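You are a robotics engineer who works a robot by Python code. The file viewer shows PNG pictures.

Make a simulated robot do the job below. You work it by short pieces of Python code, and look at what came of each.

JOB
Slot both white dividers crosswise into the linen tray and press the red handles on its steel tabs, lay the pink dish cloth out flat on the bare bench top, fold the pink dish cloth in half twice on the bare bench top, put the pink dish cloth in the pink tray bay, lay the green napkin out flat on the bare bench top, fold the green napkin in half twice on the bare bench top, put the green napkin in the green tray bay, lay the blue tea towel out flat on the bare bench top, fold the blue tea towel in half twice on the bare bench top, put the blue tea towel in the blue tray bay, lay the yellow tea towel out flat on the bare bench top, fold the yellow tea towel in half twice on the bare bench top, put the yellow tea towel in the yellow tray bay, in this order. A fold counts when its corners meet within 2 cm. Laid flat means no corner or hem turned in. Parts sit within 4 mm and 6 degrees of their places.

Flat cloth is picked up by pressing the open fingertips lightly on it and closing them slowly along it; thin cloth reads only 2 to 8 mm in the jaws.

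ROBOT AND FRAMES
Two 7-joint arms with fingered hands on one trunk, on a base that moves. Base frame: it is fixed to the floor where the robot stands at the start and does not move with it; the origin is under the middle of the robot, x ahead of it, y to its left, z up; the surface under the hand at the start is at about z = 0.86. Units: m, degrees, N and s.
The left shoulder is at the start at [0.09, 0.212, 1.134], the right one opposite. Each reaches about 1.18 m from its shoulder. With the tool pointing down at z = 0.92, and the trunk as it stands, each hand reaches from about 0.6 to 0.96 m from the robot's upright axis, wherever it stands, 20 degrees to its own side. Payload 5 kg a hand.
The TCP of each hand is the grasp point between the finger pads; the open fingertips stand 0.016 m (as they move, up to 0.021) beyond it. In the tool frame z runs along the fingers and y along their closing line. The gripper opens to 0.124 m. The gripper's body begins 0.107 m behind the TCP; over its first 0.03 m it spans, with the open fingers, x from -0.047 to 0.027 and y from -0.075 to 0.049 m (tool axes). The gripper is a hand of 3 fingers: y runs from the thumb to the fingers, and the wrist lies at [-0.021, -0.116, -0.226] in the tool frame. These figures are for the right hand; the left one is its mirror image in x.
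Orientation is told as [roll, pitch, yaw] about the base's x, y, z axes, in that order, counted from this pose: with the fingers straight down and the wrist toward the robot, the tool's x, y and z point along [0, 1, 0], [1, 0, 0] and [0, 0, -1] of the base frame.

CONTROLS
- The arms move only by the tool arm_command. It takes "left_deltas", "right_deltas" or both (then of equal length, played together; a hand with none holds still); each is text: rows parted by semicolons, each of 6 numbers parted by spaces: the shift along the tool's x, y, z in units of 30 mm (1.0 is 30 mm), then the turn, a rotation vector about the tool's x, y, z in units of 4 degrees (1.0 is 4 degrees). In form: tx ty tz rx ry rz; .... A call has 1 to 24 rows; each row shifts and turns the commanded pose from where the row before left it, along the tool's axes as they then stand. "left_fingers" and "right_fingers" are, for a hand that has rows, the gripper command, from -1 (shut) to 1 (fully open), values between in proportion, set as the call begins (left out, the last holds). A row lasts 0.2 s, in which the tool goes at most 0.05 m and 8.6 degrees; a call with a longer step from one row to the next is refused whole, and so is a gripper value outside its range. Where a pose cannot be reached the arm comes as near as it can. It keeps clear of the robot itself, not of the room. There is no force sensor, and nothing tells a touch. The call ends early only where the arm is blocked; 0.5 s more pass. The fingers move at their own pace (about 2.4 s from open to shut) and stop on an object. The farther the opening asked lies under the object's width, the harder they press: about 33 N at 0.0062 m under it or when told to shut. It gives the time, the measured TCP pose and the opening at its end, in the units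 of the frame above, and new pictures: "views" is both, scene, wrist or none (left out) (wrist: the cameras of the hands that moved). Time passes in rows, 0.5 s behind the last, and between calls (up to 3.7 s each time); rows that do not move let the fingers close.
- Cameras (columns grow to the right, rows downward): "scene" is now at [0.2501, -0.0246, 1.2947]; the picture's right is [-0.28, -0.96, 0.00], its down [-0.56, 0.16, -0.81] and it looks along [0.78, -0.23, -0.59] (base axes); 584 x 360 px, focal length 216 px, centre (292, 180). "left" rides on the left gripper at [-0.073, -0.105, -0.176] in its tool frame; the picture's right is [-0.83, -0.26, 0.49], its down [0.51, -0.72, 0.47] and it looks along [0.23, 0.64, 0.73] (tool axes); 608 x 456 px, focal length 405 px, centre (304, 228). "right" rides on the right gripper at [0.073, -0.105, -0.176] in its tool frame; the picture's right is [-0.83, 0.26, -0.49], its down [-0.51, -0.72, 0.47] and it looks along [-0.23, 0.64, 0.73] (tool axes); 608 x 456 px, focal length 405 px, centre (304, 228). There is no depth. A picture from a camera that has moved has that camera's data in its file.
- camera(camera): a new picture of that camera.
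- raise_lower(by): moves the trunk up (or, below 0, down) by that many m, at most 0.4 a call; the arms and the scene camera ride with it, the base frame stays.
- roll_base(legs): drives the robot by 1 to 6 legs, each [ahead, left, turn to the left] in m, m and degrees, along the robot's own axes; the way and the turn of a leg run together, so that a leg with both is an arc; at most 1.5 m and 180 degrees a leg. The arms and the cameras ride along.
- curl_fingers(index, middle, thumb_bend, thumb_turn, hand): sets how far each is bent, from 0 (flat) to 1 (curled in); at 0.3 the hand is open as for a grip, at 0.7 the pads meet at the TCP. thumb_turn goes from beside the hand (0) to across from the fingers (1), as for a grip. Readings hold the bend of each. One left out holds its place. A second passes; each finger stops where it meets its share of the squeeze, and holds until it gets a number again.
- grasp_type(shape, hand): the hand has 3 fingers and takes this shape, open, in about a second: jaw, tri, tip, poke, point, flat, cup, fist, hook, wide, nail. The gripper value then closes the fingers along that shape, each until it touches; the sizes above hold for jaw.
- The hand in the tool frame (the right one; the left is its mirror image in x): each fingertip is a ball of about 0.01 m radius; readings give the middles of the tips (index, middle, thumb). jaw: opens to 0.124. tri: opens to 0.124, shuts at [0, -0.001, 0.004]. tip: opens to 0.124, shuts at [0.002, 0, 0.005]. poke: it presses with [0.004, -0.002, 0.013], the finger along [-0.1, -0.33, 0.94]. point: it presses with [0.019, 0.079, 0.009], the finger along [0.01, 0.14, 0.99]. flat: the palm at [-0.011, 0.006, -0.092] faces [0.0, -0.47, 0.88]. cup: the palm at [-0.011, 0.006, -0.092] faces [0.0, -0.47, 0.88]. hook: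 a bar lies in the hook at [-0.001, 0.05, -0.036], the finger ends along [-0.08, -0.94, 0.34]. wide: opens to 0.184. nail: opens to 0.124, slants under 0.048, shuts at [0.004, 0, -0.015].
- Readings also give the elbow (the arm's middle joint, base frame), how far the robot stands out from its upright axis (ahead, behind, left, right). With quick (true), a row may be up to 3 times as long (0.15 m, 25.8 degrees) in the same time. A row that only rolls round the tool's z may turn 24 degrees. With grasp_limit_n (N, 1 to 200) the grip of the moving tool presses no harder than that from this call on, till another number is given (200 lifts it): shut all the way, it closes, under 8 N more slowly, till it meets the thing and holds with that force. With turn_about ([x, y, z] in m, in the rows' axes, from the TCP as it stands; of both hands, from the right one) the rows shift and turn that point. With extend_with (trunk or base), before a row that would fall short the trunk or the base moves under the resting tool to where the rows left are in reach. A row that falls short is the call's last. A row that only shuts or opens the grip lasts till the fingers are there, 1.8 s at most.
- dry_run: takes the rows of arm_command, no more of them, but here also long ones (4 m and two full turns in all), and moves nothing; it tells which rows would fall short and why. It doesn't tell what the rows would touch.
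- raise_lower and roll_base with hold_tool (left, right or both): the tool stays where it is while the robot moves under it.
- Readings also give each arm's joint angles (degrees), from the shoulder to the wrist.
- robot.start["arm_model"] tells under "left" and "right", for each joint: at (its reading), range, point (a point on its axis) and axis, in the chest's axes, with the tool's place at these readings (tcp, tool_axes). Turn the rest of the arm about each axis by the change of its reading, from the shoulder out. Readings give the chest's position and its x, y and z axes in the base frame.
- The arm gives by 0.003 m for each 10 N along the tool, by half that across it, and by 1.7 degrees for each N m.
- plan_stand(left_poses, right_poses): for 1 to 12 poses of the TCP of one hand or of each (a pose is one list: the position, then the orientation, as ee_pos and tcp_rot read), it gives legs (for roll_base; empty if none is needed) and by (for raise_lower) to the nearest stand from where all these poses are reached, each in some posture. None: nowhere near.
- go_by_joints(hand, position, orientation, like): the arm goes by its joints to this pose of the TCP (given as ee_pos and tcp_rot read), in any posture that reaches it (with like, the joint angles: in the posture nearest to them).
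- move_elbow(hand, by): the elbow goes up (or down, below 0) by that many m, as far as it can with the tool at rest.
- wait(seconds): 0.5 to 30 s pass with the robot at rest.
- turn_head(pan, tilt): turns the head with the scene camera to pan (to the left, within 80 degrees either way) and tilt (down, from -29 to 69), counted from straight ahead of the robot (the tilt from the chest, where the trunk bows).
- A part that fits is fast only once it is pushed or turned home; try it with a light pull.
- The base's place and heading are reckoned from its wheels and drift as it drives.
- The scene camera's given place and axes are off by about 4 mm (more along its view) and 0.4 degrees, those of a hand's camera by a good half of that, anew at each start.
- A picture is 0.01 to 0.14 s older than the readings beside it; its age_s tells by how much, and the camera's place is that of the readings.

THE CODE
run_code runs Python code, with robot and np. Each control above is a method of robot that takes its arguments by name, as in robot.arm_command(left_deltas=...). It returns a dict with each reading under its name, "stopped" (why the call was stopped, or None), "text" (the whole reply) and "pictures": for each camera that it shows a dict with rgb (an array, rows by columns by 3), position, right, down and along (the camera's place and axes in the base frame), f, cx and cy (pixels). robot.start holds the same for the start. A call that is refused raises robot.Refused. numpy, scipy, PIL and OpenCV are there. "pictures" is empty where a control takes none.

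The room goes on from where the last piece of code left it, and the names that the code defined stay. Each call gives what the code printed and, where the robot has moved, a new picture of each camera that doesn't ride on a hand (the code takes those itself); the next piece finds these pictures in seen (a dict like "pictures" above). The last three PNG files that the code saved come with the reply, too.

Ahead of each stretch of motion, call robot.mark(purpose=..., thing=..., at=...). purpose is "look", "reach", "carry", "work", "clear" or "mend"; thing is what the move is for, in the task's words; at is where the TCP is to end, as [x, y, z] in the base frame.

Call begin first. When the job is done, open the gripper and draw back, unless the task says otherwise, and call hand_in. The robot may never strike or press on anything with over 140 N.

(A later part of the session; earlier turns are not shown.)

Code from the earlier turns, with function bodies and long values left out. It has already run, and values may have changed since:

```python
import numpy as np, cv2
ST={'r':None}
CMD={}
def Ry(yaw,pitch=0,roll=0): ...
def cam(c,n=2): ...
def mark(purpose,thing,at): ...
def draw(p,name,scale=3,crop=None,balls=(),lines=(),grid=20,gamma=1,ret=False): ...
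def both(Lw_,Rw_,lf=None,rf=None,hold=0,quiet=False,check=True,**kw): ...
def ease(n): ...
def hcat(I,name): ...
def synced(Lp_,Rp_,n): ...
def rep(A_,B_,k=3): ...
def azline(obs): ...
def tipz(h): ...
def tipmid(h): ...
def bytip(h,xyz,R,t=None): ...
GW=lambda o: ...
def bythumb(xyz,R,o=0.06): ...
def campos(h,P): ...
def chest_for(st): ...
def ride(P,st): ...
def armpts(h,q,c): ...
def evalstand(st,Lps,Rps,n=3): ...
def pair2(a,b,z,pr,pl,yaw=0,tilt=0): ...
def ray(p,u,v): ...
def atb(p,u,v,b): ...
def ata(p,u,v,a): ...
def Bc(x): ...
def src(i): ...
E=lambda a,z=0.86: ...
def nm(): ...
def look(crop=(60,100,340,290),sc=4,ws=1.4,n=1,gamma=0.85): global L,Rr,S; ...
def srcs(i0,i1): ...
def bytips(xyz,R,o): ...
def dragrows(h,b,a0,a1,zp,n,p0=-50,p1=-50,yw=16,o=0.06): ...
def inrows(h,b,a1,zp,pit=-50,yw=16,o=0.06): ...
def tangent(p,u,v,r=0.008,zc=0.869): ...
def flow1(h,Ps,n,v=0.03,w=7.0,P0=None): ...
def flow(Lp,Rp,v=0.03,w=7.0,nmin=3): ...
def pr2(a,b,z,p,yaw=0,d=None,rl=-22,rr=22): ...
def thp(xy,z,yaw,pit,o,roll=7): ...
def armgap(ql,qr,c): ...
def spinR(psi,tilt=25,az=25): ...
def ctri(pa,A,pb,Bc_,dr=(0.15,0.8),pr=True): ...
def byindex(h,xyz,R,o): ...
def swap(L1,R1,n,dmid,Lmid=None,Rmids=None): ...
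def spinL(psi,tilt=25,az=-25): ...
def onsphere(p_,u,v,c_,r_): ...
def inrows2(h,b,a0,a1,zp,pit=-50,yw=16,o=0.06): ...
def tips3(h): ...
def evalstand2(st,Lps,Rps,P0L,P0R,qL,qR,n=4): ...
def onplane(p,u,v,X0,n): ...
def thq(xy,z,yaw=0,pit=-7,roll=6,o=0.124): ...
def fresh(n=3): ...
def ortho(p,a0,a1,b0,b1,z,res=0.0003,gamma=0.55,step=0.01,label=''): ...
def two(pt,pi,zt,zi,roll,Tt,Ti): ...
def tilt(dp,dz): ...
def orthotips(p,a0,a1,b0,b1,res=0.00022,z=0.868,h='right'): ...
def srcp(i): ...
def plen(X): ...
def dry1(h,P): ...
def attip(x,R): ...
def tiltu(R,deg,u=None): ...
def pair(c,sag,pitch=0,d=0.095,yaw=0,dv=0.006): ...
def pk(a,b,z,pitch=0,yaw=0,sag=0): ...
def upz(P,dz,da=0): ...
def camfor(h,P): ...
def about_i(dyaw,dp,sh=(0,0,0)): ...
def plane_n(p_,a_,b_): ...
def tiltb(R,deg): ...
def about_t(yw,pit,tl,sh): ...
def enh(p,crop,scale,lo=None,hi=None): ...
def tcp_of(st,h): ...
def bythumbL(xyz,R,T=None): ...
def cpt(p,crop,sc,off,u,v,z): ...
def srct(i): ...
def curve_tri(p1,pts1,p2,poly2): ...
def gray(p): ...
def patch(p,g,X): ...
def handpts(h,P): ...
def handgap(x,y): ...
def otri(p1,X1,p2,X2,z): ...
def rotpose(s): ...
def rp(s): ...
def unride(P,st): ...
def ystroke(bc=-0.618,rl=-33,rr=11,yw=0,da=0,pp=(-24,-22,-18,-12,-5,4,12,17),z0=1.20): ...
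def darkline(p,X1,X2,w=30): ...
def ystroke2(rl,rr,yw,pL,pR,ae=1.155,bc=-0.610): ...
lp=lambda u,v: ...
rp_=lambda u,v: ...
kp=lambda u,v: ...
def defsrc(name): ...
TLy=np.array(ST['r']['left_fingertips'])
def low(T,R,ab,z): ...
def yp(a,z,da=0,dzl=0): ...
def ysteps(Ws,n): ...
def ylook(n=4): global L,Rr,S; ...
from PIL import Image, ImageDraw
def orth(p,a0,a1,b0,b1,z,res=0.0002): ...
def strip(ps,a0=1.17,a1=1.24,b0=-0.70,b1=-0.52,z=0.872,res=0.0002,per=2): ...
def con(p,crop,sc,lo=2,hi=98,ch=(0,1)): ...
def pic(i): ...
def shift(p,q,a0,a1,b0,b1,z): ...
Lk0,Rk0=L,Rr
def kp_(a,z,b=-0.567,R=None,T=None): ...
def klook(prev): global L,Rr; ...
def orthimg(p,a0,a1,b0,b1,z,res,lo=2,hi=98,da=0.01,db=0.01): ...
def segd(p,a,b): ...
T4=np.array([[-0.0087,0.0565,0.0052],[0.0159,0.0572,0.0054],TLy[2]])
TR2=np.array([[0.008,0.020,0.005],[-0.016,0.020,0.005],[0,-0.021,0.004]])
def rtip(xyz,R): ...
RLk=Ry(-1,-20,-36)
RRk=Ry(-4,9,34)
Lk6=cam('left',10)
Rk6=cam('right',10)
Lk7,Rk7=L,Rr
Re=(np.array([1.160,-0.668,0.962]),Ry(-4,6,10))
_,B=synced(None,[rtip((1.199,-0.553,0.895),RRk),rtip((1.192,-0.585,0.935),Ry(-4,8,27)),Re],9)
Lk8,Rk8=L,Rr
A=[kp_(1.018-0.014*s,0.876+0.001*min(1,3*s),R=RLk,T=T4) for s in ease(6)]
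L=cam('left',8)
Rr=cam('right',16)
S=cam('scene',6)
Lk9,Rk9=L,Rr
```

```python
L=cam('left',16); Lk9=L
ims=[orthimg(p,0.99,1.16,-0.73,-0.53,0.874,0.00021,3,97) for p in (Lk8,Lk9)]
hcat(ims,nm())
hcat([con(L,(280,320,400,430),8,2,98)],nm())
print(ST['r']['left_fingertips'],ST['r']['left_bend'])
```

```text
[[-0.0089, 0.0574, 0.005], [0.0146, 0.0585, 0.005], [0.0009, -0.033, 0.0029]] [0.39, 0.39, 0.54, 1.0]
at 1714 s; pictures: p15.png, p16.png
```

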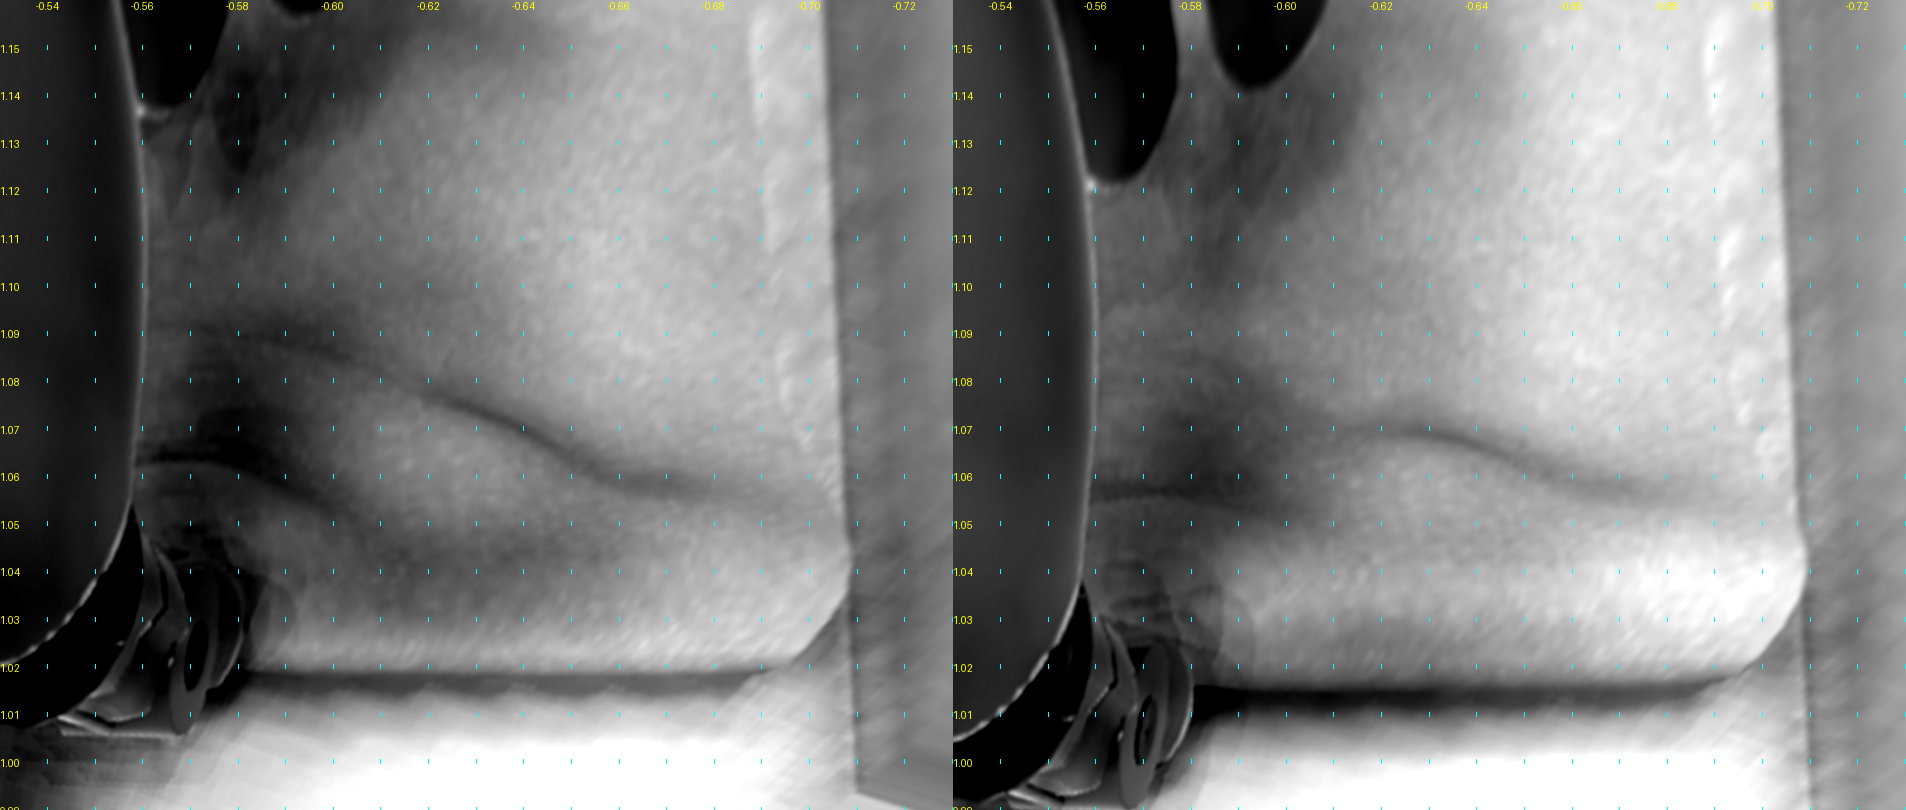

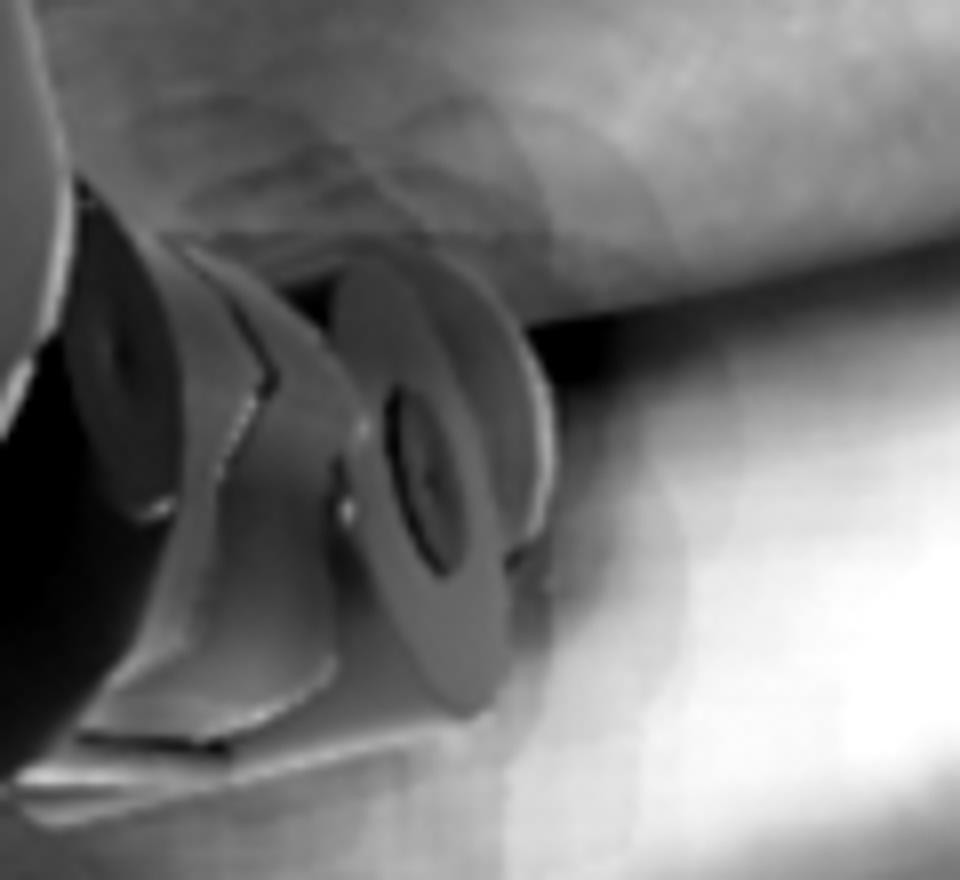

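```python
T5=np.array([[-0.0089,0.0574,0.005],[0.0146,0.0585,0.005],TLy[2]])
def lf_(xyz,R,T=None):
    T=T5 if T is None else T
    return (np.array(xyz,float)-R@T[1],R)
RI=Ry(-3,4,-36)
A=[lf_((1.091,-0.556,0.9005),Ry(-1,-15,-36)),lf_((1.086,-0.556,0.897),Ry(-2,-8.5,-36)),lf_((1.083,-0.556,0.892),Ry(-3,-2,-36)),lf_((1.084,-0.556,0.886),RI)]
A+=[lf_((1.084+0.056*s,-0.556+0.004*s,0.8838),RI) for s in np.linspace(0,1,9)[1:]]
print([np.round(P[0]+P[1]@T5[2],3).tolist() for P in A[:6]])
mark('mend','yellow tea towel',A[-1][0])
r=both(A,None,quiet=True); print(np.round(tipz('left'),4).tolist())
L=cam('left',8); Rr=cam('right',16); S=cam('scene',6); Lk10,Rk10=L,Rr
print('tray',shift(pic(1275),S,0.64,0.78,-0.42,-0.27,0.91))
hcat([orthimg(p,1.09,1.25,-0.70,-0.51,0.875,0.0002,10,99) for p in (Rk9,Rk10)],nm())
hcat([draw(L,None,scale=2.6,crop=(220,120,608,456),gamma=0.7,grid=20,ret=True),draw(Rr,None,scale=3,crop=(40,160,340,416),gamma=0.7,grid=20,ret=True)],nm())
```

```text
[[0.999, -0.566, 0.885], [0.993, -0.564, 0.892], [0.989, -0.563, 0.897], [0.992, -0.563, 0.901], [0.999, -0.562, 0.899], [1.006, -0.562, 0.899]]
[[1.1404, -0.5715, 0.8969], [1.1414, -0.5525, 0.883], [1.0496, -0.5573, 0.8995]]
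tray (np.int64(5), np.int64(-1), 0.9)
at 1716 s; pictures: scene, p17.png, p18.png
```

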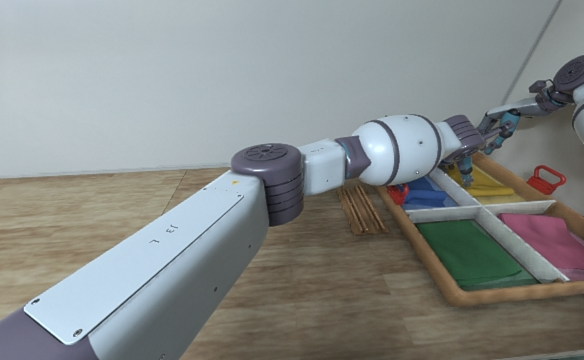

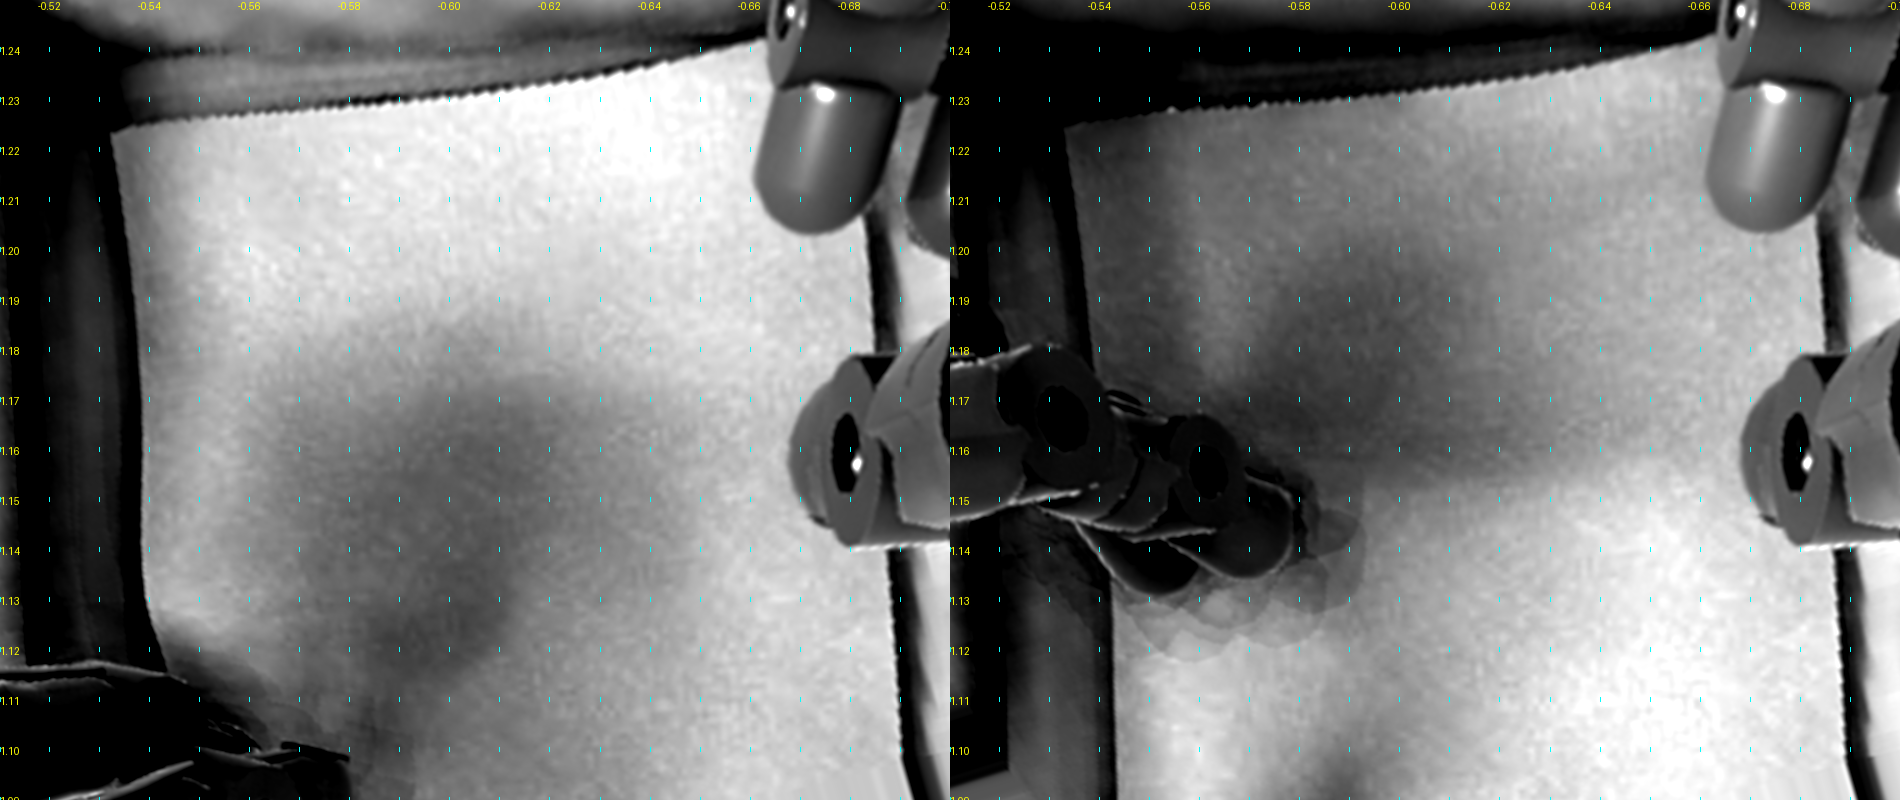

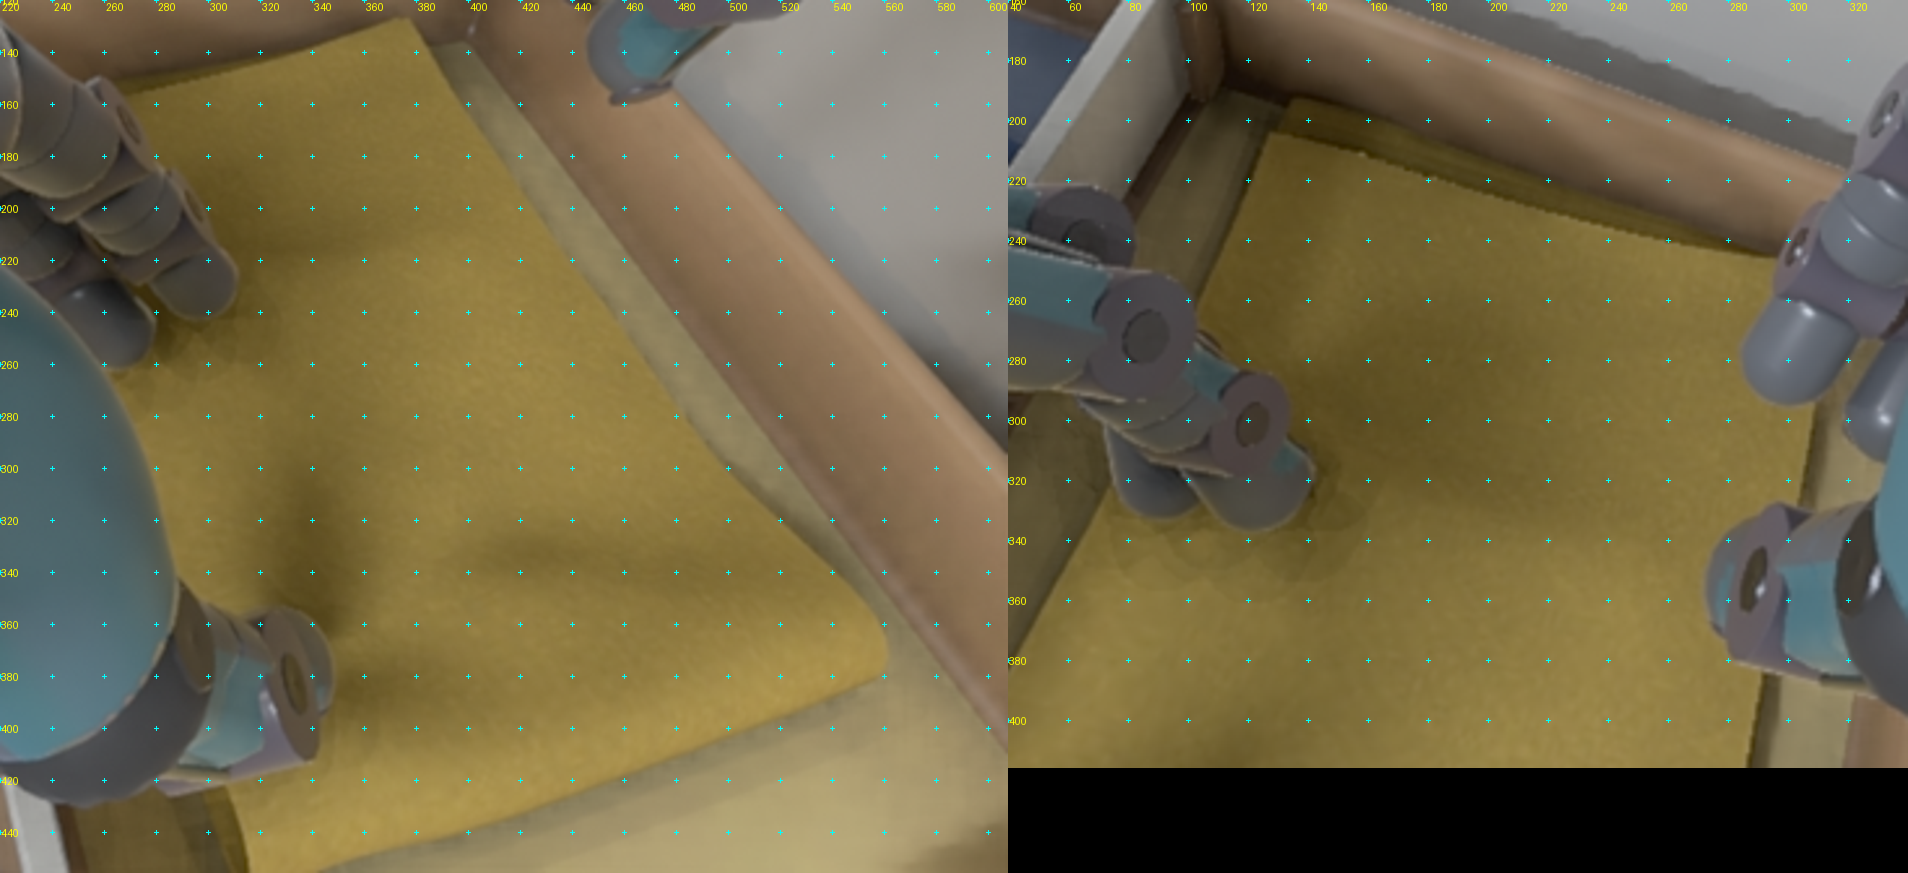

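```python
S=cam('scene',12); S0_=pic(0)
print([ (i,pic(i)['rgb'].shape[:2],np.round(pic(i)['position'],3).tolist()) for i in range(0,6)])
def colorth(p,a0,a1,b0,b1,z,res,step=0.05):
    im,aa,bb=orth(p,a0,a1,b0,b1,z,res); I=Image.fromarray(np.clip(im,0,255).astype(np.uint8)); D=ImageDraw.Draw(I)
    for a in np.arange(np.ceil(a0/step)*step,a1,step):
        yy=(a1-a)/res; D.text((0,yy-5),'%.2f'%a,fill=(255,255,0))
        for b in np.arange(np.ceil(b0/step)*step,b1,step):
            xx=(b1-b)/res; D.line([(xx-3,yy),(xx+3,yy)],fill=(0,255,255)); D.line([(xx,yy-3),(xx,yy+3)],fill=(0,255,255))
    for b in np.arange(np.ceil(b0/step)*step,b1,step): D.text(((b1-b)/res-12,0),'%.2f'%b,fill=(255,255,0))
    return I
hcat([colorth(p,0.56,1.3,-0.80,-0.05,0.91,0.0008) for p in (S0_,S)],nm())
hcat([colorth(p,0.56,1.3,-0.55,0.2,0.86,0.0008) for p in (S0_,S)],nm())
print('bench',[shift(S0_,S,*x,0.86) for x in ((0.66,0.86,-0.22,-0.1),(0.66,0.82,-0.15,0.0),(0.6,0.75,-0.27,-0.1))])
```

```text
[(0, (360, 584), [0.248, 0.042, 1.298]), (1, (456, 608), [0.607, -0.242, 1.305]), (2, (456, 608), [0.689, 0.243, 1.329]), (3, (360, 584), [0.385, -0.089, 1.298]), (4, (456, 608), [0.556, -0.513, 1.303]), (5, (456, 608), [0.868, -0.135, 1.329])]
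bench [(np.int64(-1), np.int64(11), 0.23), (np.int64(-5), np.int64(15), 0.45), (np.int64(1), np.int64(14), 0.28)]
at 1716 s; pictures: p19.png, p20.png
```

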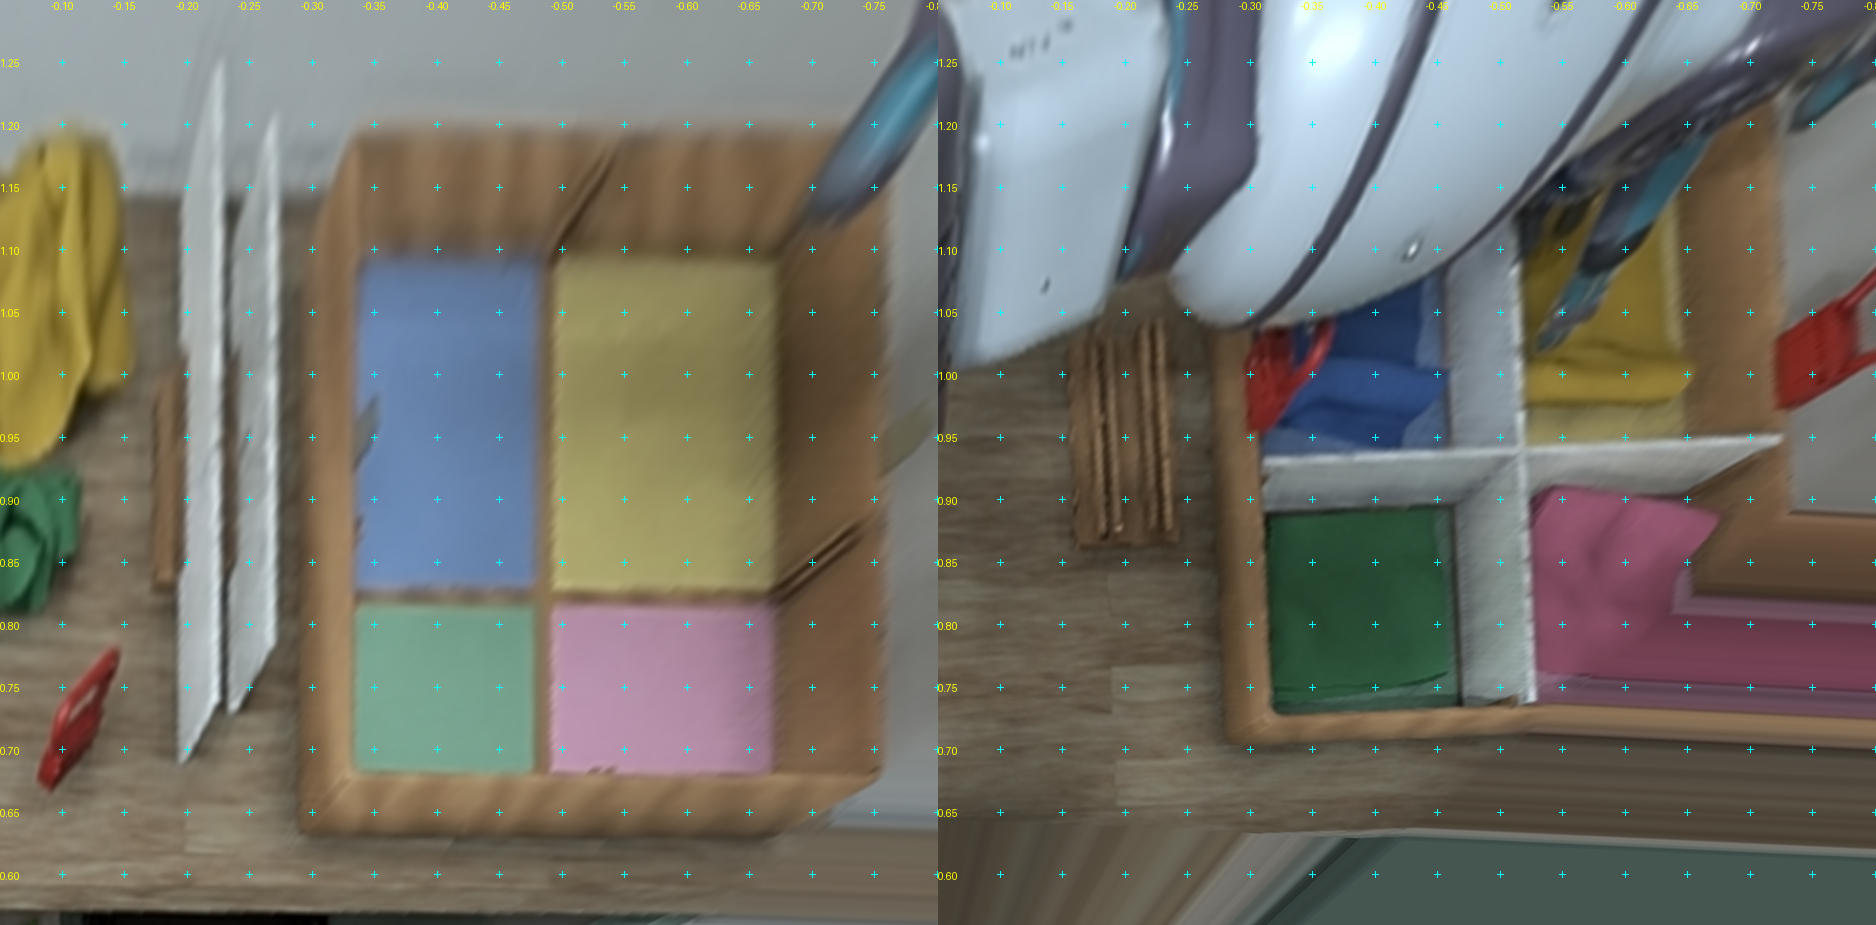

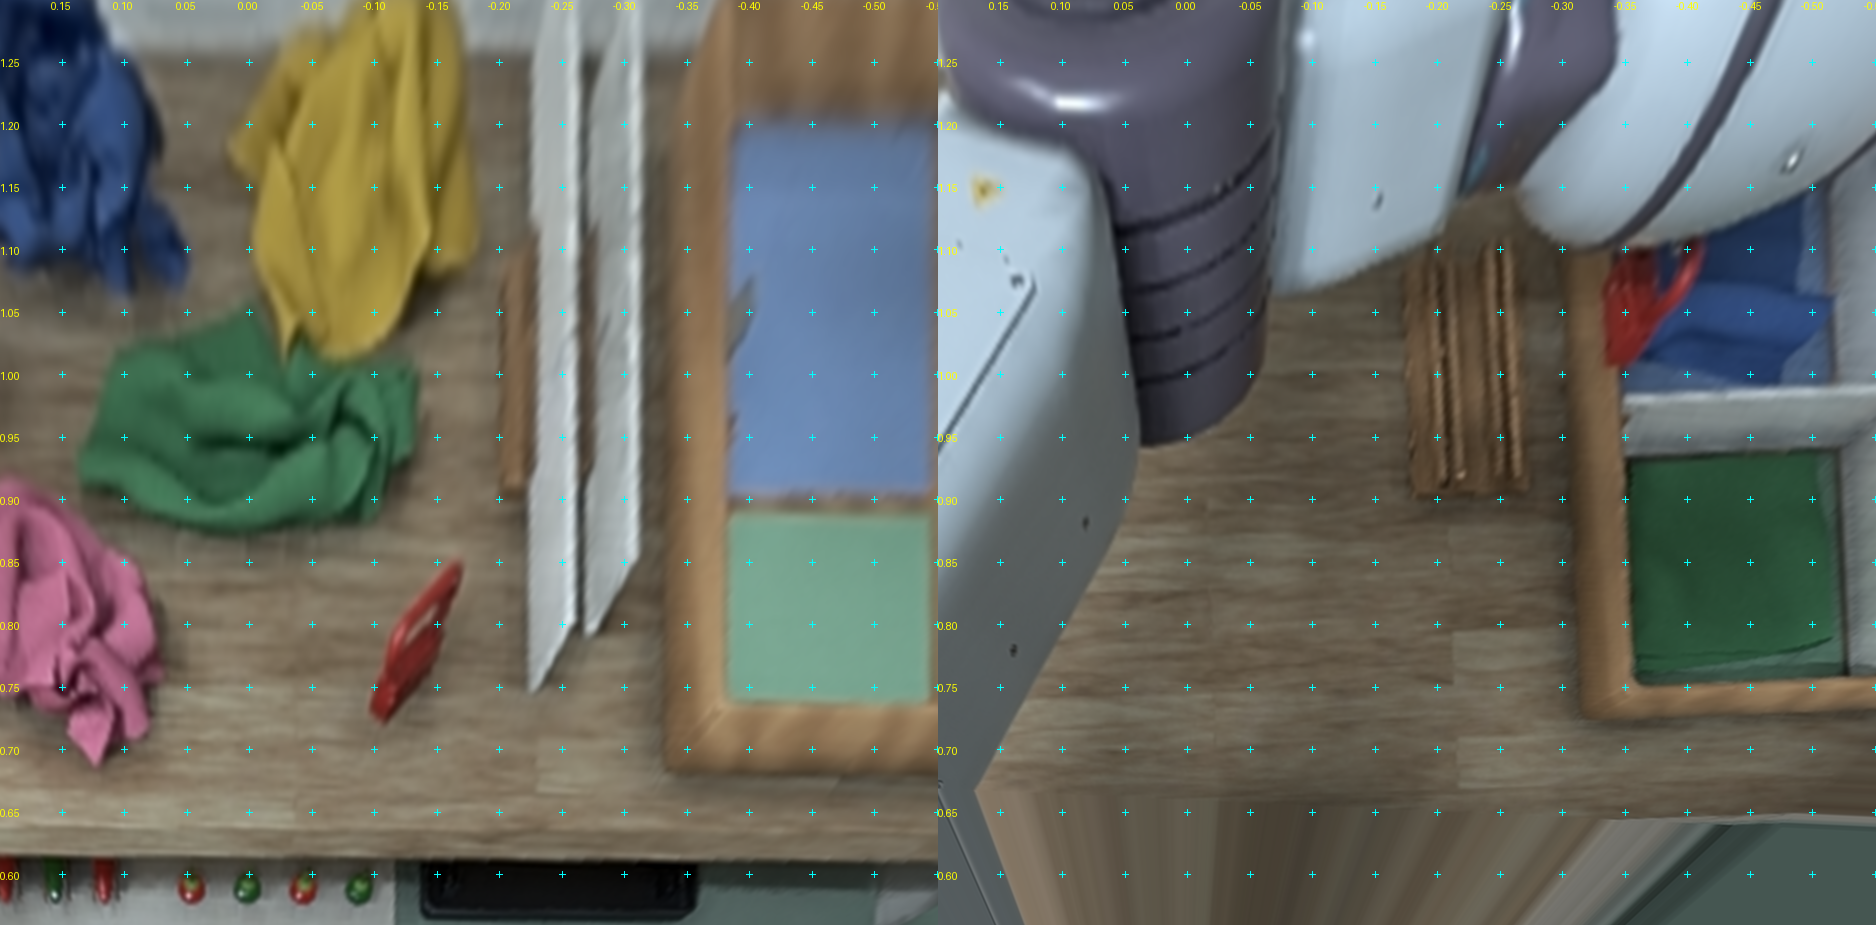

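```python
TR3=np.array(ST['r']['right_fingertips']); TR3=TR2.copy()
RH=Ry(-4,-3,9)
n=9
A=[lf_((1.140+0.067*s,-0.552+0.004*s,0.884+0.001*np.sin(np.pi*s)),RI) for s in ease(n)]
_,B=synced(None,[rtip((1.172,-0.678,0.915),Ry(-4,1,9)),rtip((1.170,-0.674,0.887),RH),rtip((1.170,-0.674,0.8765),RH)],n)
print(np.round(B[-1][0]+TR2@RH.T,4).tolist(),[round(handgap(x,y),3) for x,y in zip(A,B)],min(round(float(np.linalg.norm(campos('left',x)-campos('right',y))),3) for x,y in zip(A,B)))
mark('mend','yellow tea towel',A[-1][0])
r=both(A,B,quiet=True)
if r is not None:
    for h in ('left','right'): print(h,np.round(tipz(h),4).tolist())
    Lk11=cam('left',8); Rk11=cam('right',10)
    A=[lf_(x,RI) for x in ((1.2075,-0.548,0.881),(1.209,-0.548,0.8793),(1.2115,-0.5478,0.8793),(1.214,-0.5476,0.8793),(1.2165,-0.5474,0.8793),(1.2185,-0.5472,0.8793))]
    r=both(A,None,quiet=True)
    for h in ('left','right'): print(h,np.round(tipz(h),4).tolist(),ST['r'][h+'_fingertips'])
    L=cam('left',8); Rr=cam('right',10); S=cam('scene',6); Lk12,Rk12=L,Rr
    print('tray',shift(pic(1275),S,0.64,0.78,-0.42,-0.27,0.91))
    strip([Lk11,Rk11,Lk12,Rk12],a0=1.185,a1=1.255)
    hcat([draw(p,None,scale=4,crop=(80,110,320,280),gamma=0.6,grid=20,ret=True) for p in (Rk11,Rk12)],nm())
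```

```text
[[1.1715, -0.6503, 0.8802], [1.17, -0.674, 0.8765], [1.1301, -0.6555, 0.8778]] [0.142, 0.135, 0.124, 0.113, 0.105, 0.101, 0.102, 0.104, 0.105] 0.101
left [[1.2067, -0.5684, 0.8977], [1.2077, -0.5495, 0.8838], [1.1159, -0.5542, 0.9001]]
right [[1.1713, -0.6468, 0.8841], [1.1693, -0.669, 0.881], [1.1297, -0.6516, 0.8812]]
left [[1.2149, -0.5697, 0.8957], [1.2131, -0.5498, 0.8815], [1.1241, -0.5559, 0.8976]] [[-0.0089, 0.0574, 0.005], [0.0155, 0.0556, 0.0049], [0.0014, -0.0339, 0.0028]]
right [[1.1647, -0.6464, 0.8839], [1.1649, -0.6686, 0.8811], [1.1339, -0.6518, 0.8825]] [[0.0079, 0.0154, 0.0047], [-0.0144, 0.017, 0.0041], [0.0005, -0.015, 0.0032]]
tray (np.int64(5), np.int64(-1), 0.9)
at 1721 s; pictures: scene, p21.png, p22.png
```

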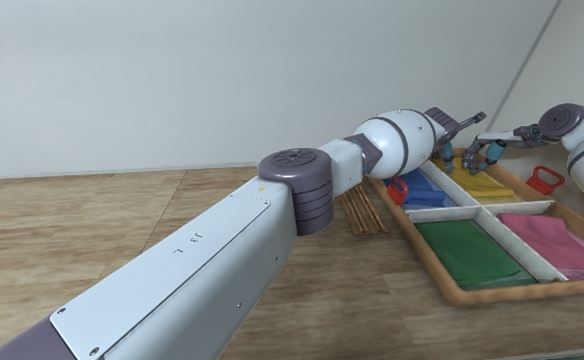

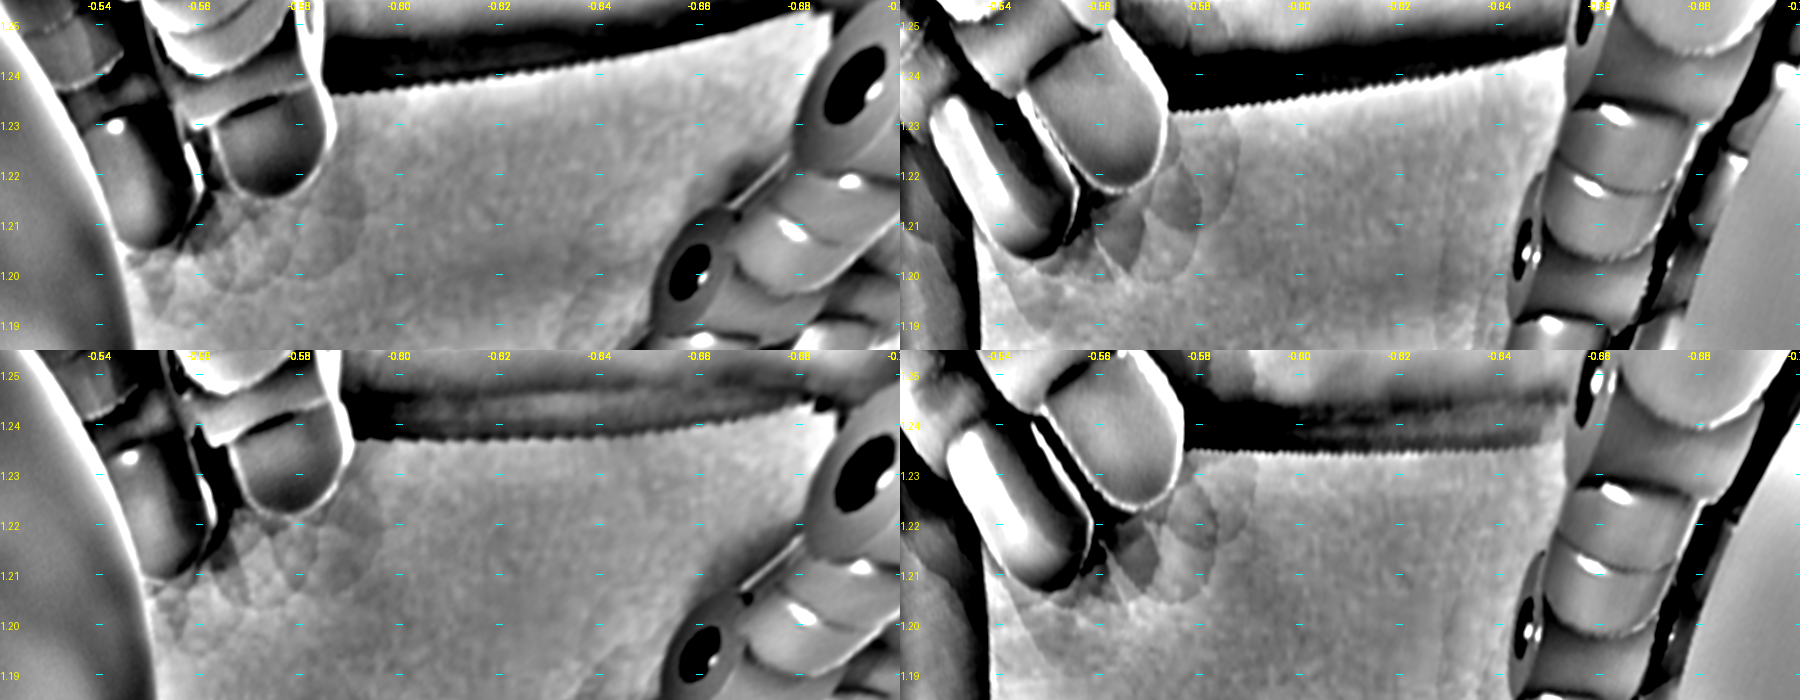

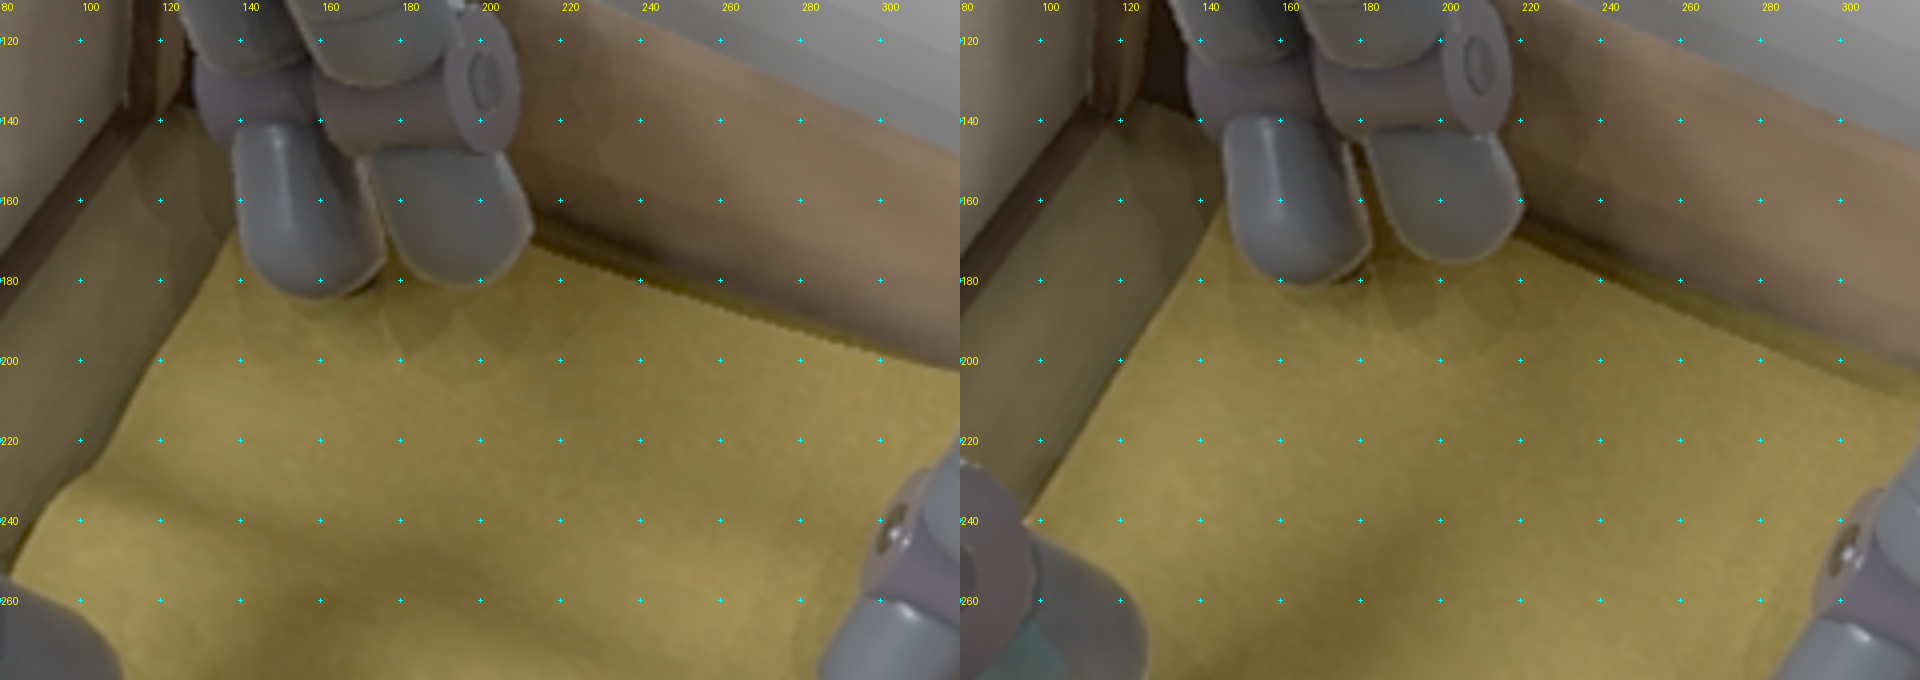

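```python
R0=CMD['right']
A=[lf_(x,RI) for x in ((1.2205,-0.547,0.8793),(1.222,-0.547,0.8793),(1.222,-0.547,0.8793),(1.2205,-0.547,0.884),(1.218,-0.547,0.894))]
B=[R0,R0,R0,(R0[0]+[0,0,0.007],R0[1]),(R0[0]+[0,0,0.018],R0[1])]
Le=(np.array([1.125,-0.480,0.975]),Ry(-4,2,-34)); Re=(np.array([1.135,-0.668,0.965]),Ry(-4,10,10))
sv=dict(CMD); CMD['left']=A[-1]; CMD['right']=B[-1]
A2,B2=synced([(A[-1][0]+[-0.006,0.012,0.04],RI),Le],[(B[-1][0]+[-0.002,-0.004,0.035],Ry(-4,3,9)),Re],7); CMD.update(sv)
print([np.round((P[0]+T5@P[1].T)[1],3).tolist() for P in A2])
mark('mend','yellow tea towel',A[1][0])
r=both(A+A2,B+B2,quiet=True)
L=cam('left',14); Rr=cam('right',14); S=cam('scene',6); Lk13,Rk13=L,Rr
print('tray',shift(pic(1275),S,0.64,0.78,-0.42,-0.27,0.91))
strip([L,Rr],a0=1.18,a1=1.255,z=0.874)
hcat([draw(L,None,scale=1.6,grid=40,gamma=0.7,ret=True),draw(Rr,None,scale=1.6,grid=40,gamma=0.7,ret=True)],nm())
```

```text
[[1.218, -0.547, 0.902], [1.218, -0.546, 0.914], [1.215, -0.542, 0.927], [1.209, -0.529, 0.939], [1.2, -0.509, 0.948], [1.191, -0.49, 0.956], [1.184, -0.475, 0.961]]
tray (np.int64(8), np.int64(-1), 0.89)
at 1724 s; pictures: scene, p23.png, p24.png
```

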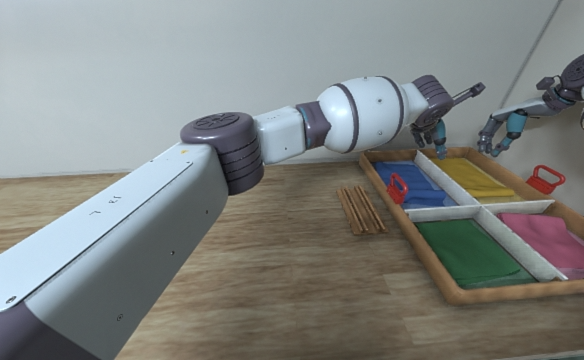

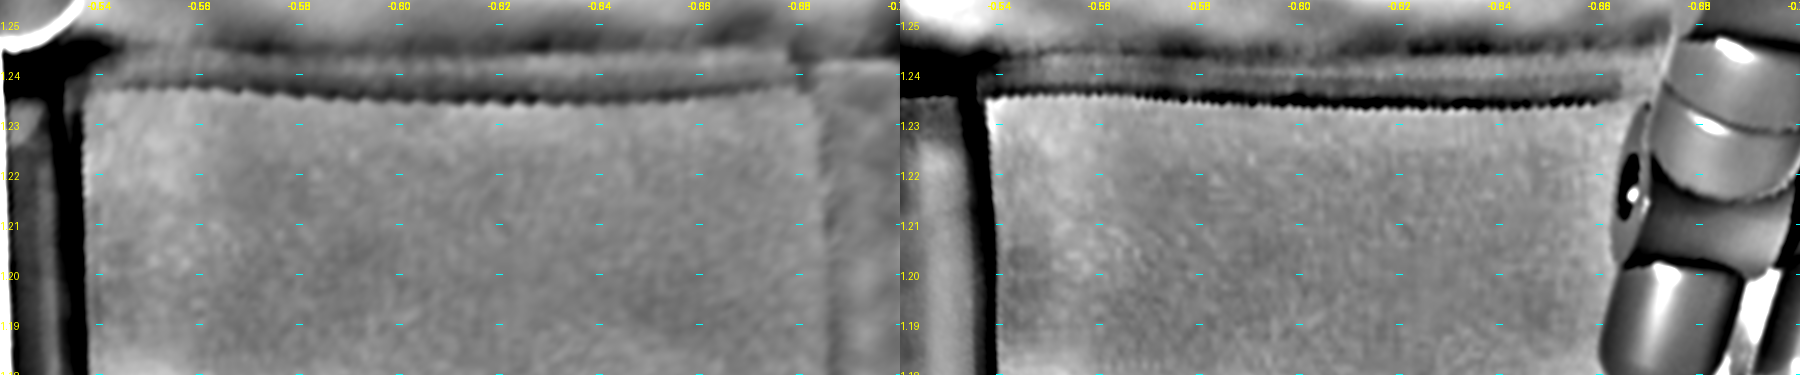

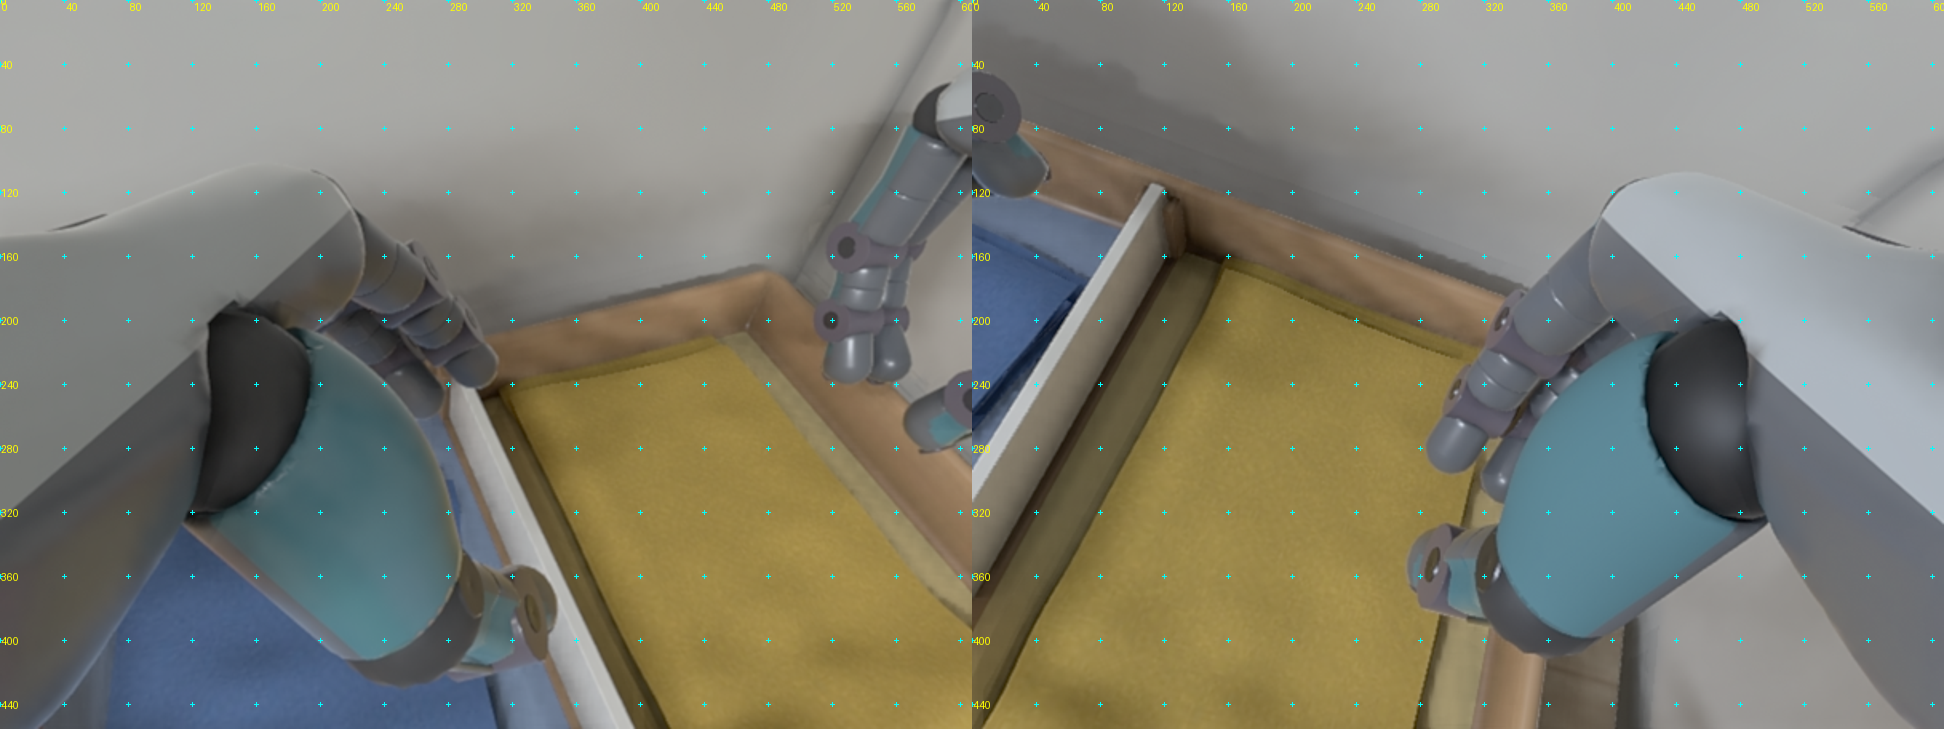

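```python
L=cam('left',24); Rr=cam('right',24); S=cam('scene',10)
def col(p,crop,sc,g=0.7,k=1.25):
    x0,y0,x1,y1=crop; im=np.clip((np.clip(p['rgb'][y0:y1,x0:x1].astype(float),0,255)/255)**g*255*k,0,255).astype(np.uint8)
    return Image.fromarray(im).resize(((x1-x0)*sc,(y1-y0)*sc),Image.BICUBIC)
hcat([col(L,(300,225,340,265),16),col(Rr,(140,150,180,190),16),col(L,(430,195,470,235),16)],nm())
hcat([con(L,(300,225,340,265),16),con(Rr,(140,150,180,190),16),con(L,(430,195,470,235),16)],nm())
draw(S,nm(),scale=8,crop=(350,135,584,315),grid=10,gamma=0.9)
```

```text
at 1724 s; pictures: p25.png, p26.png, p27.png
```

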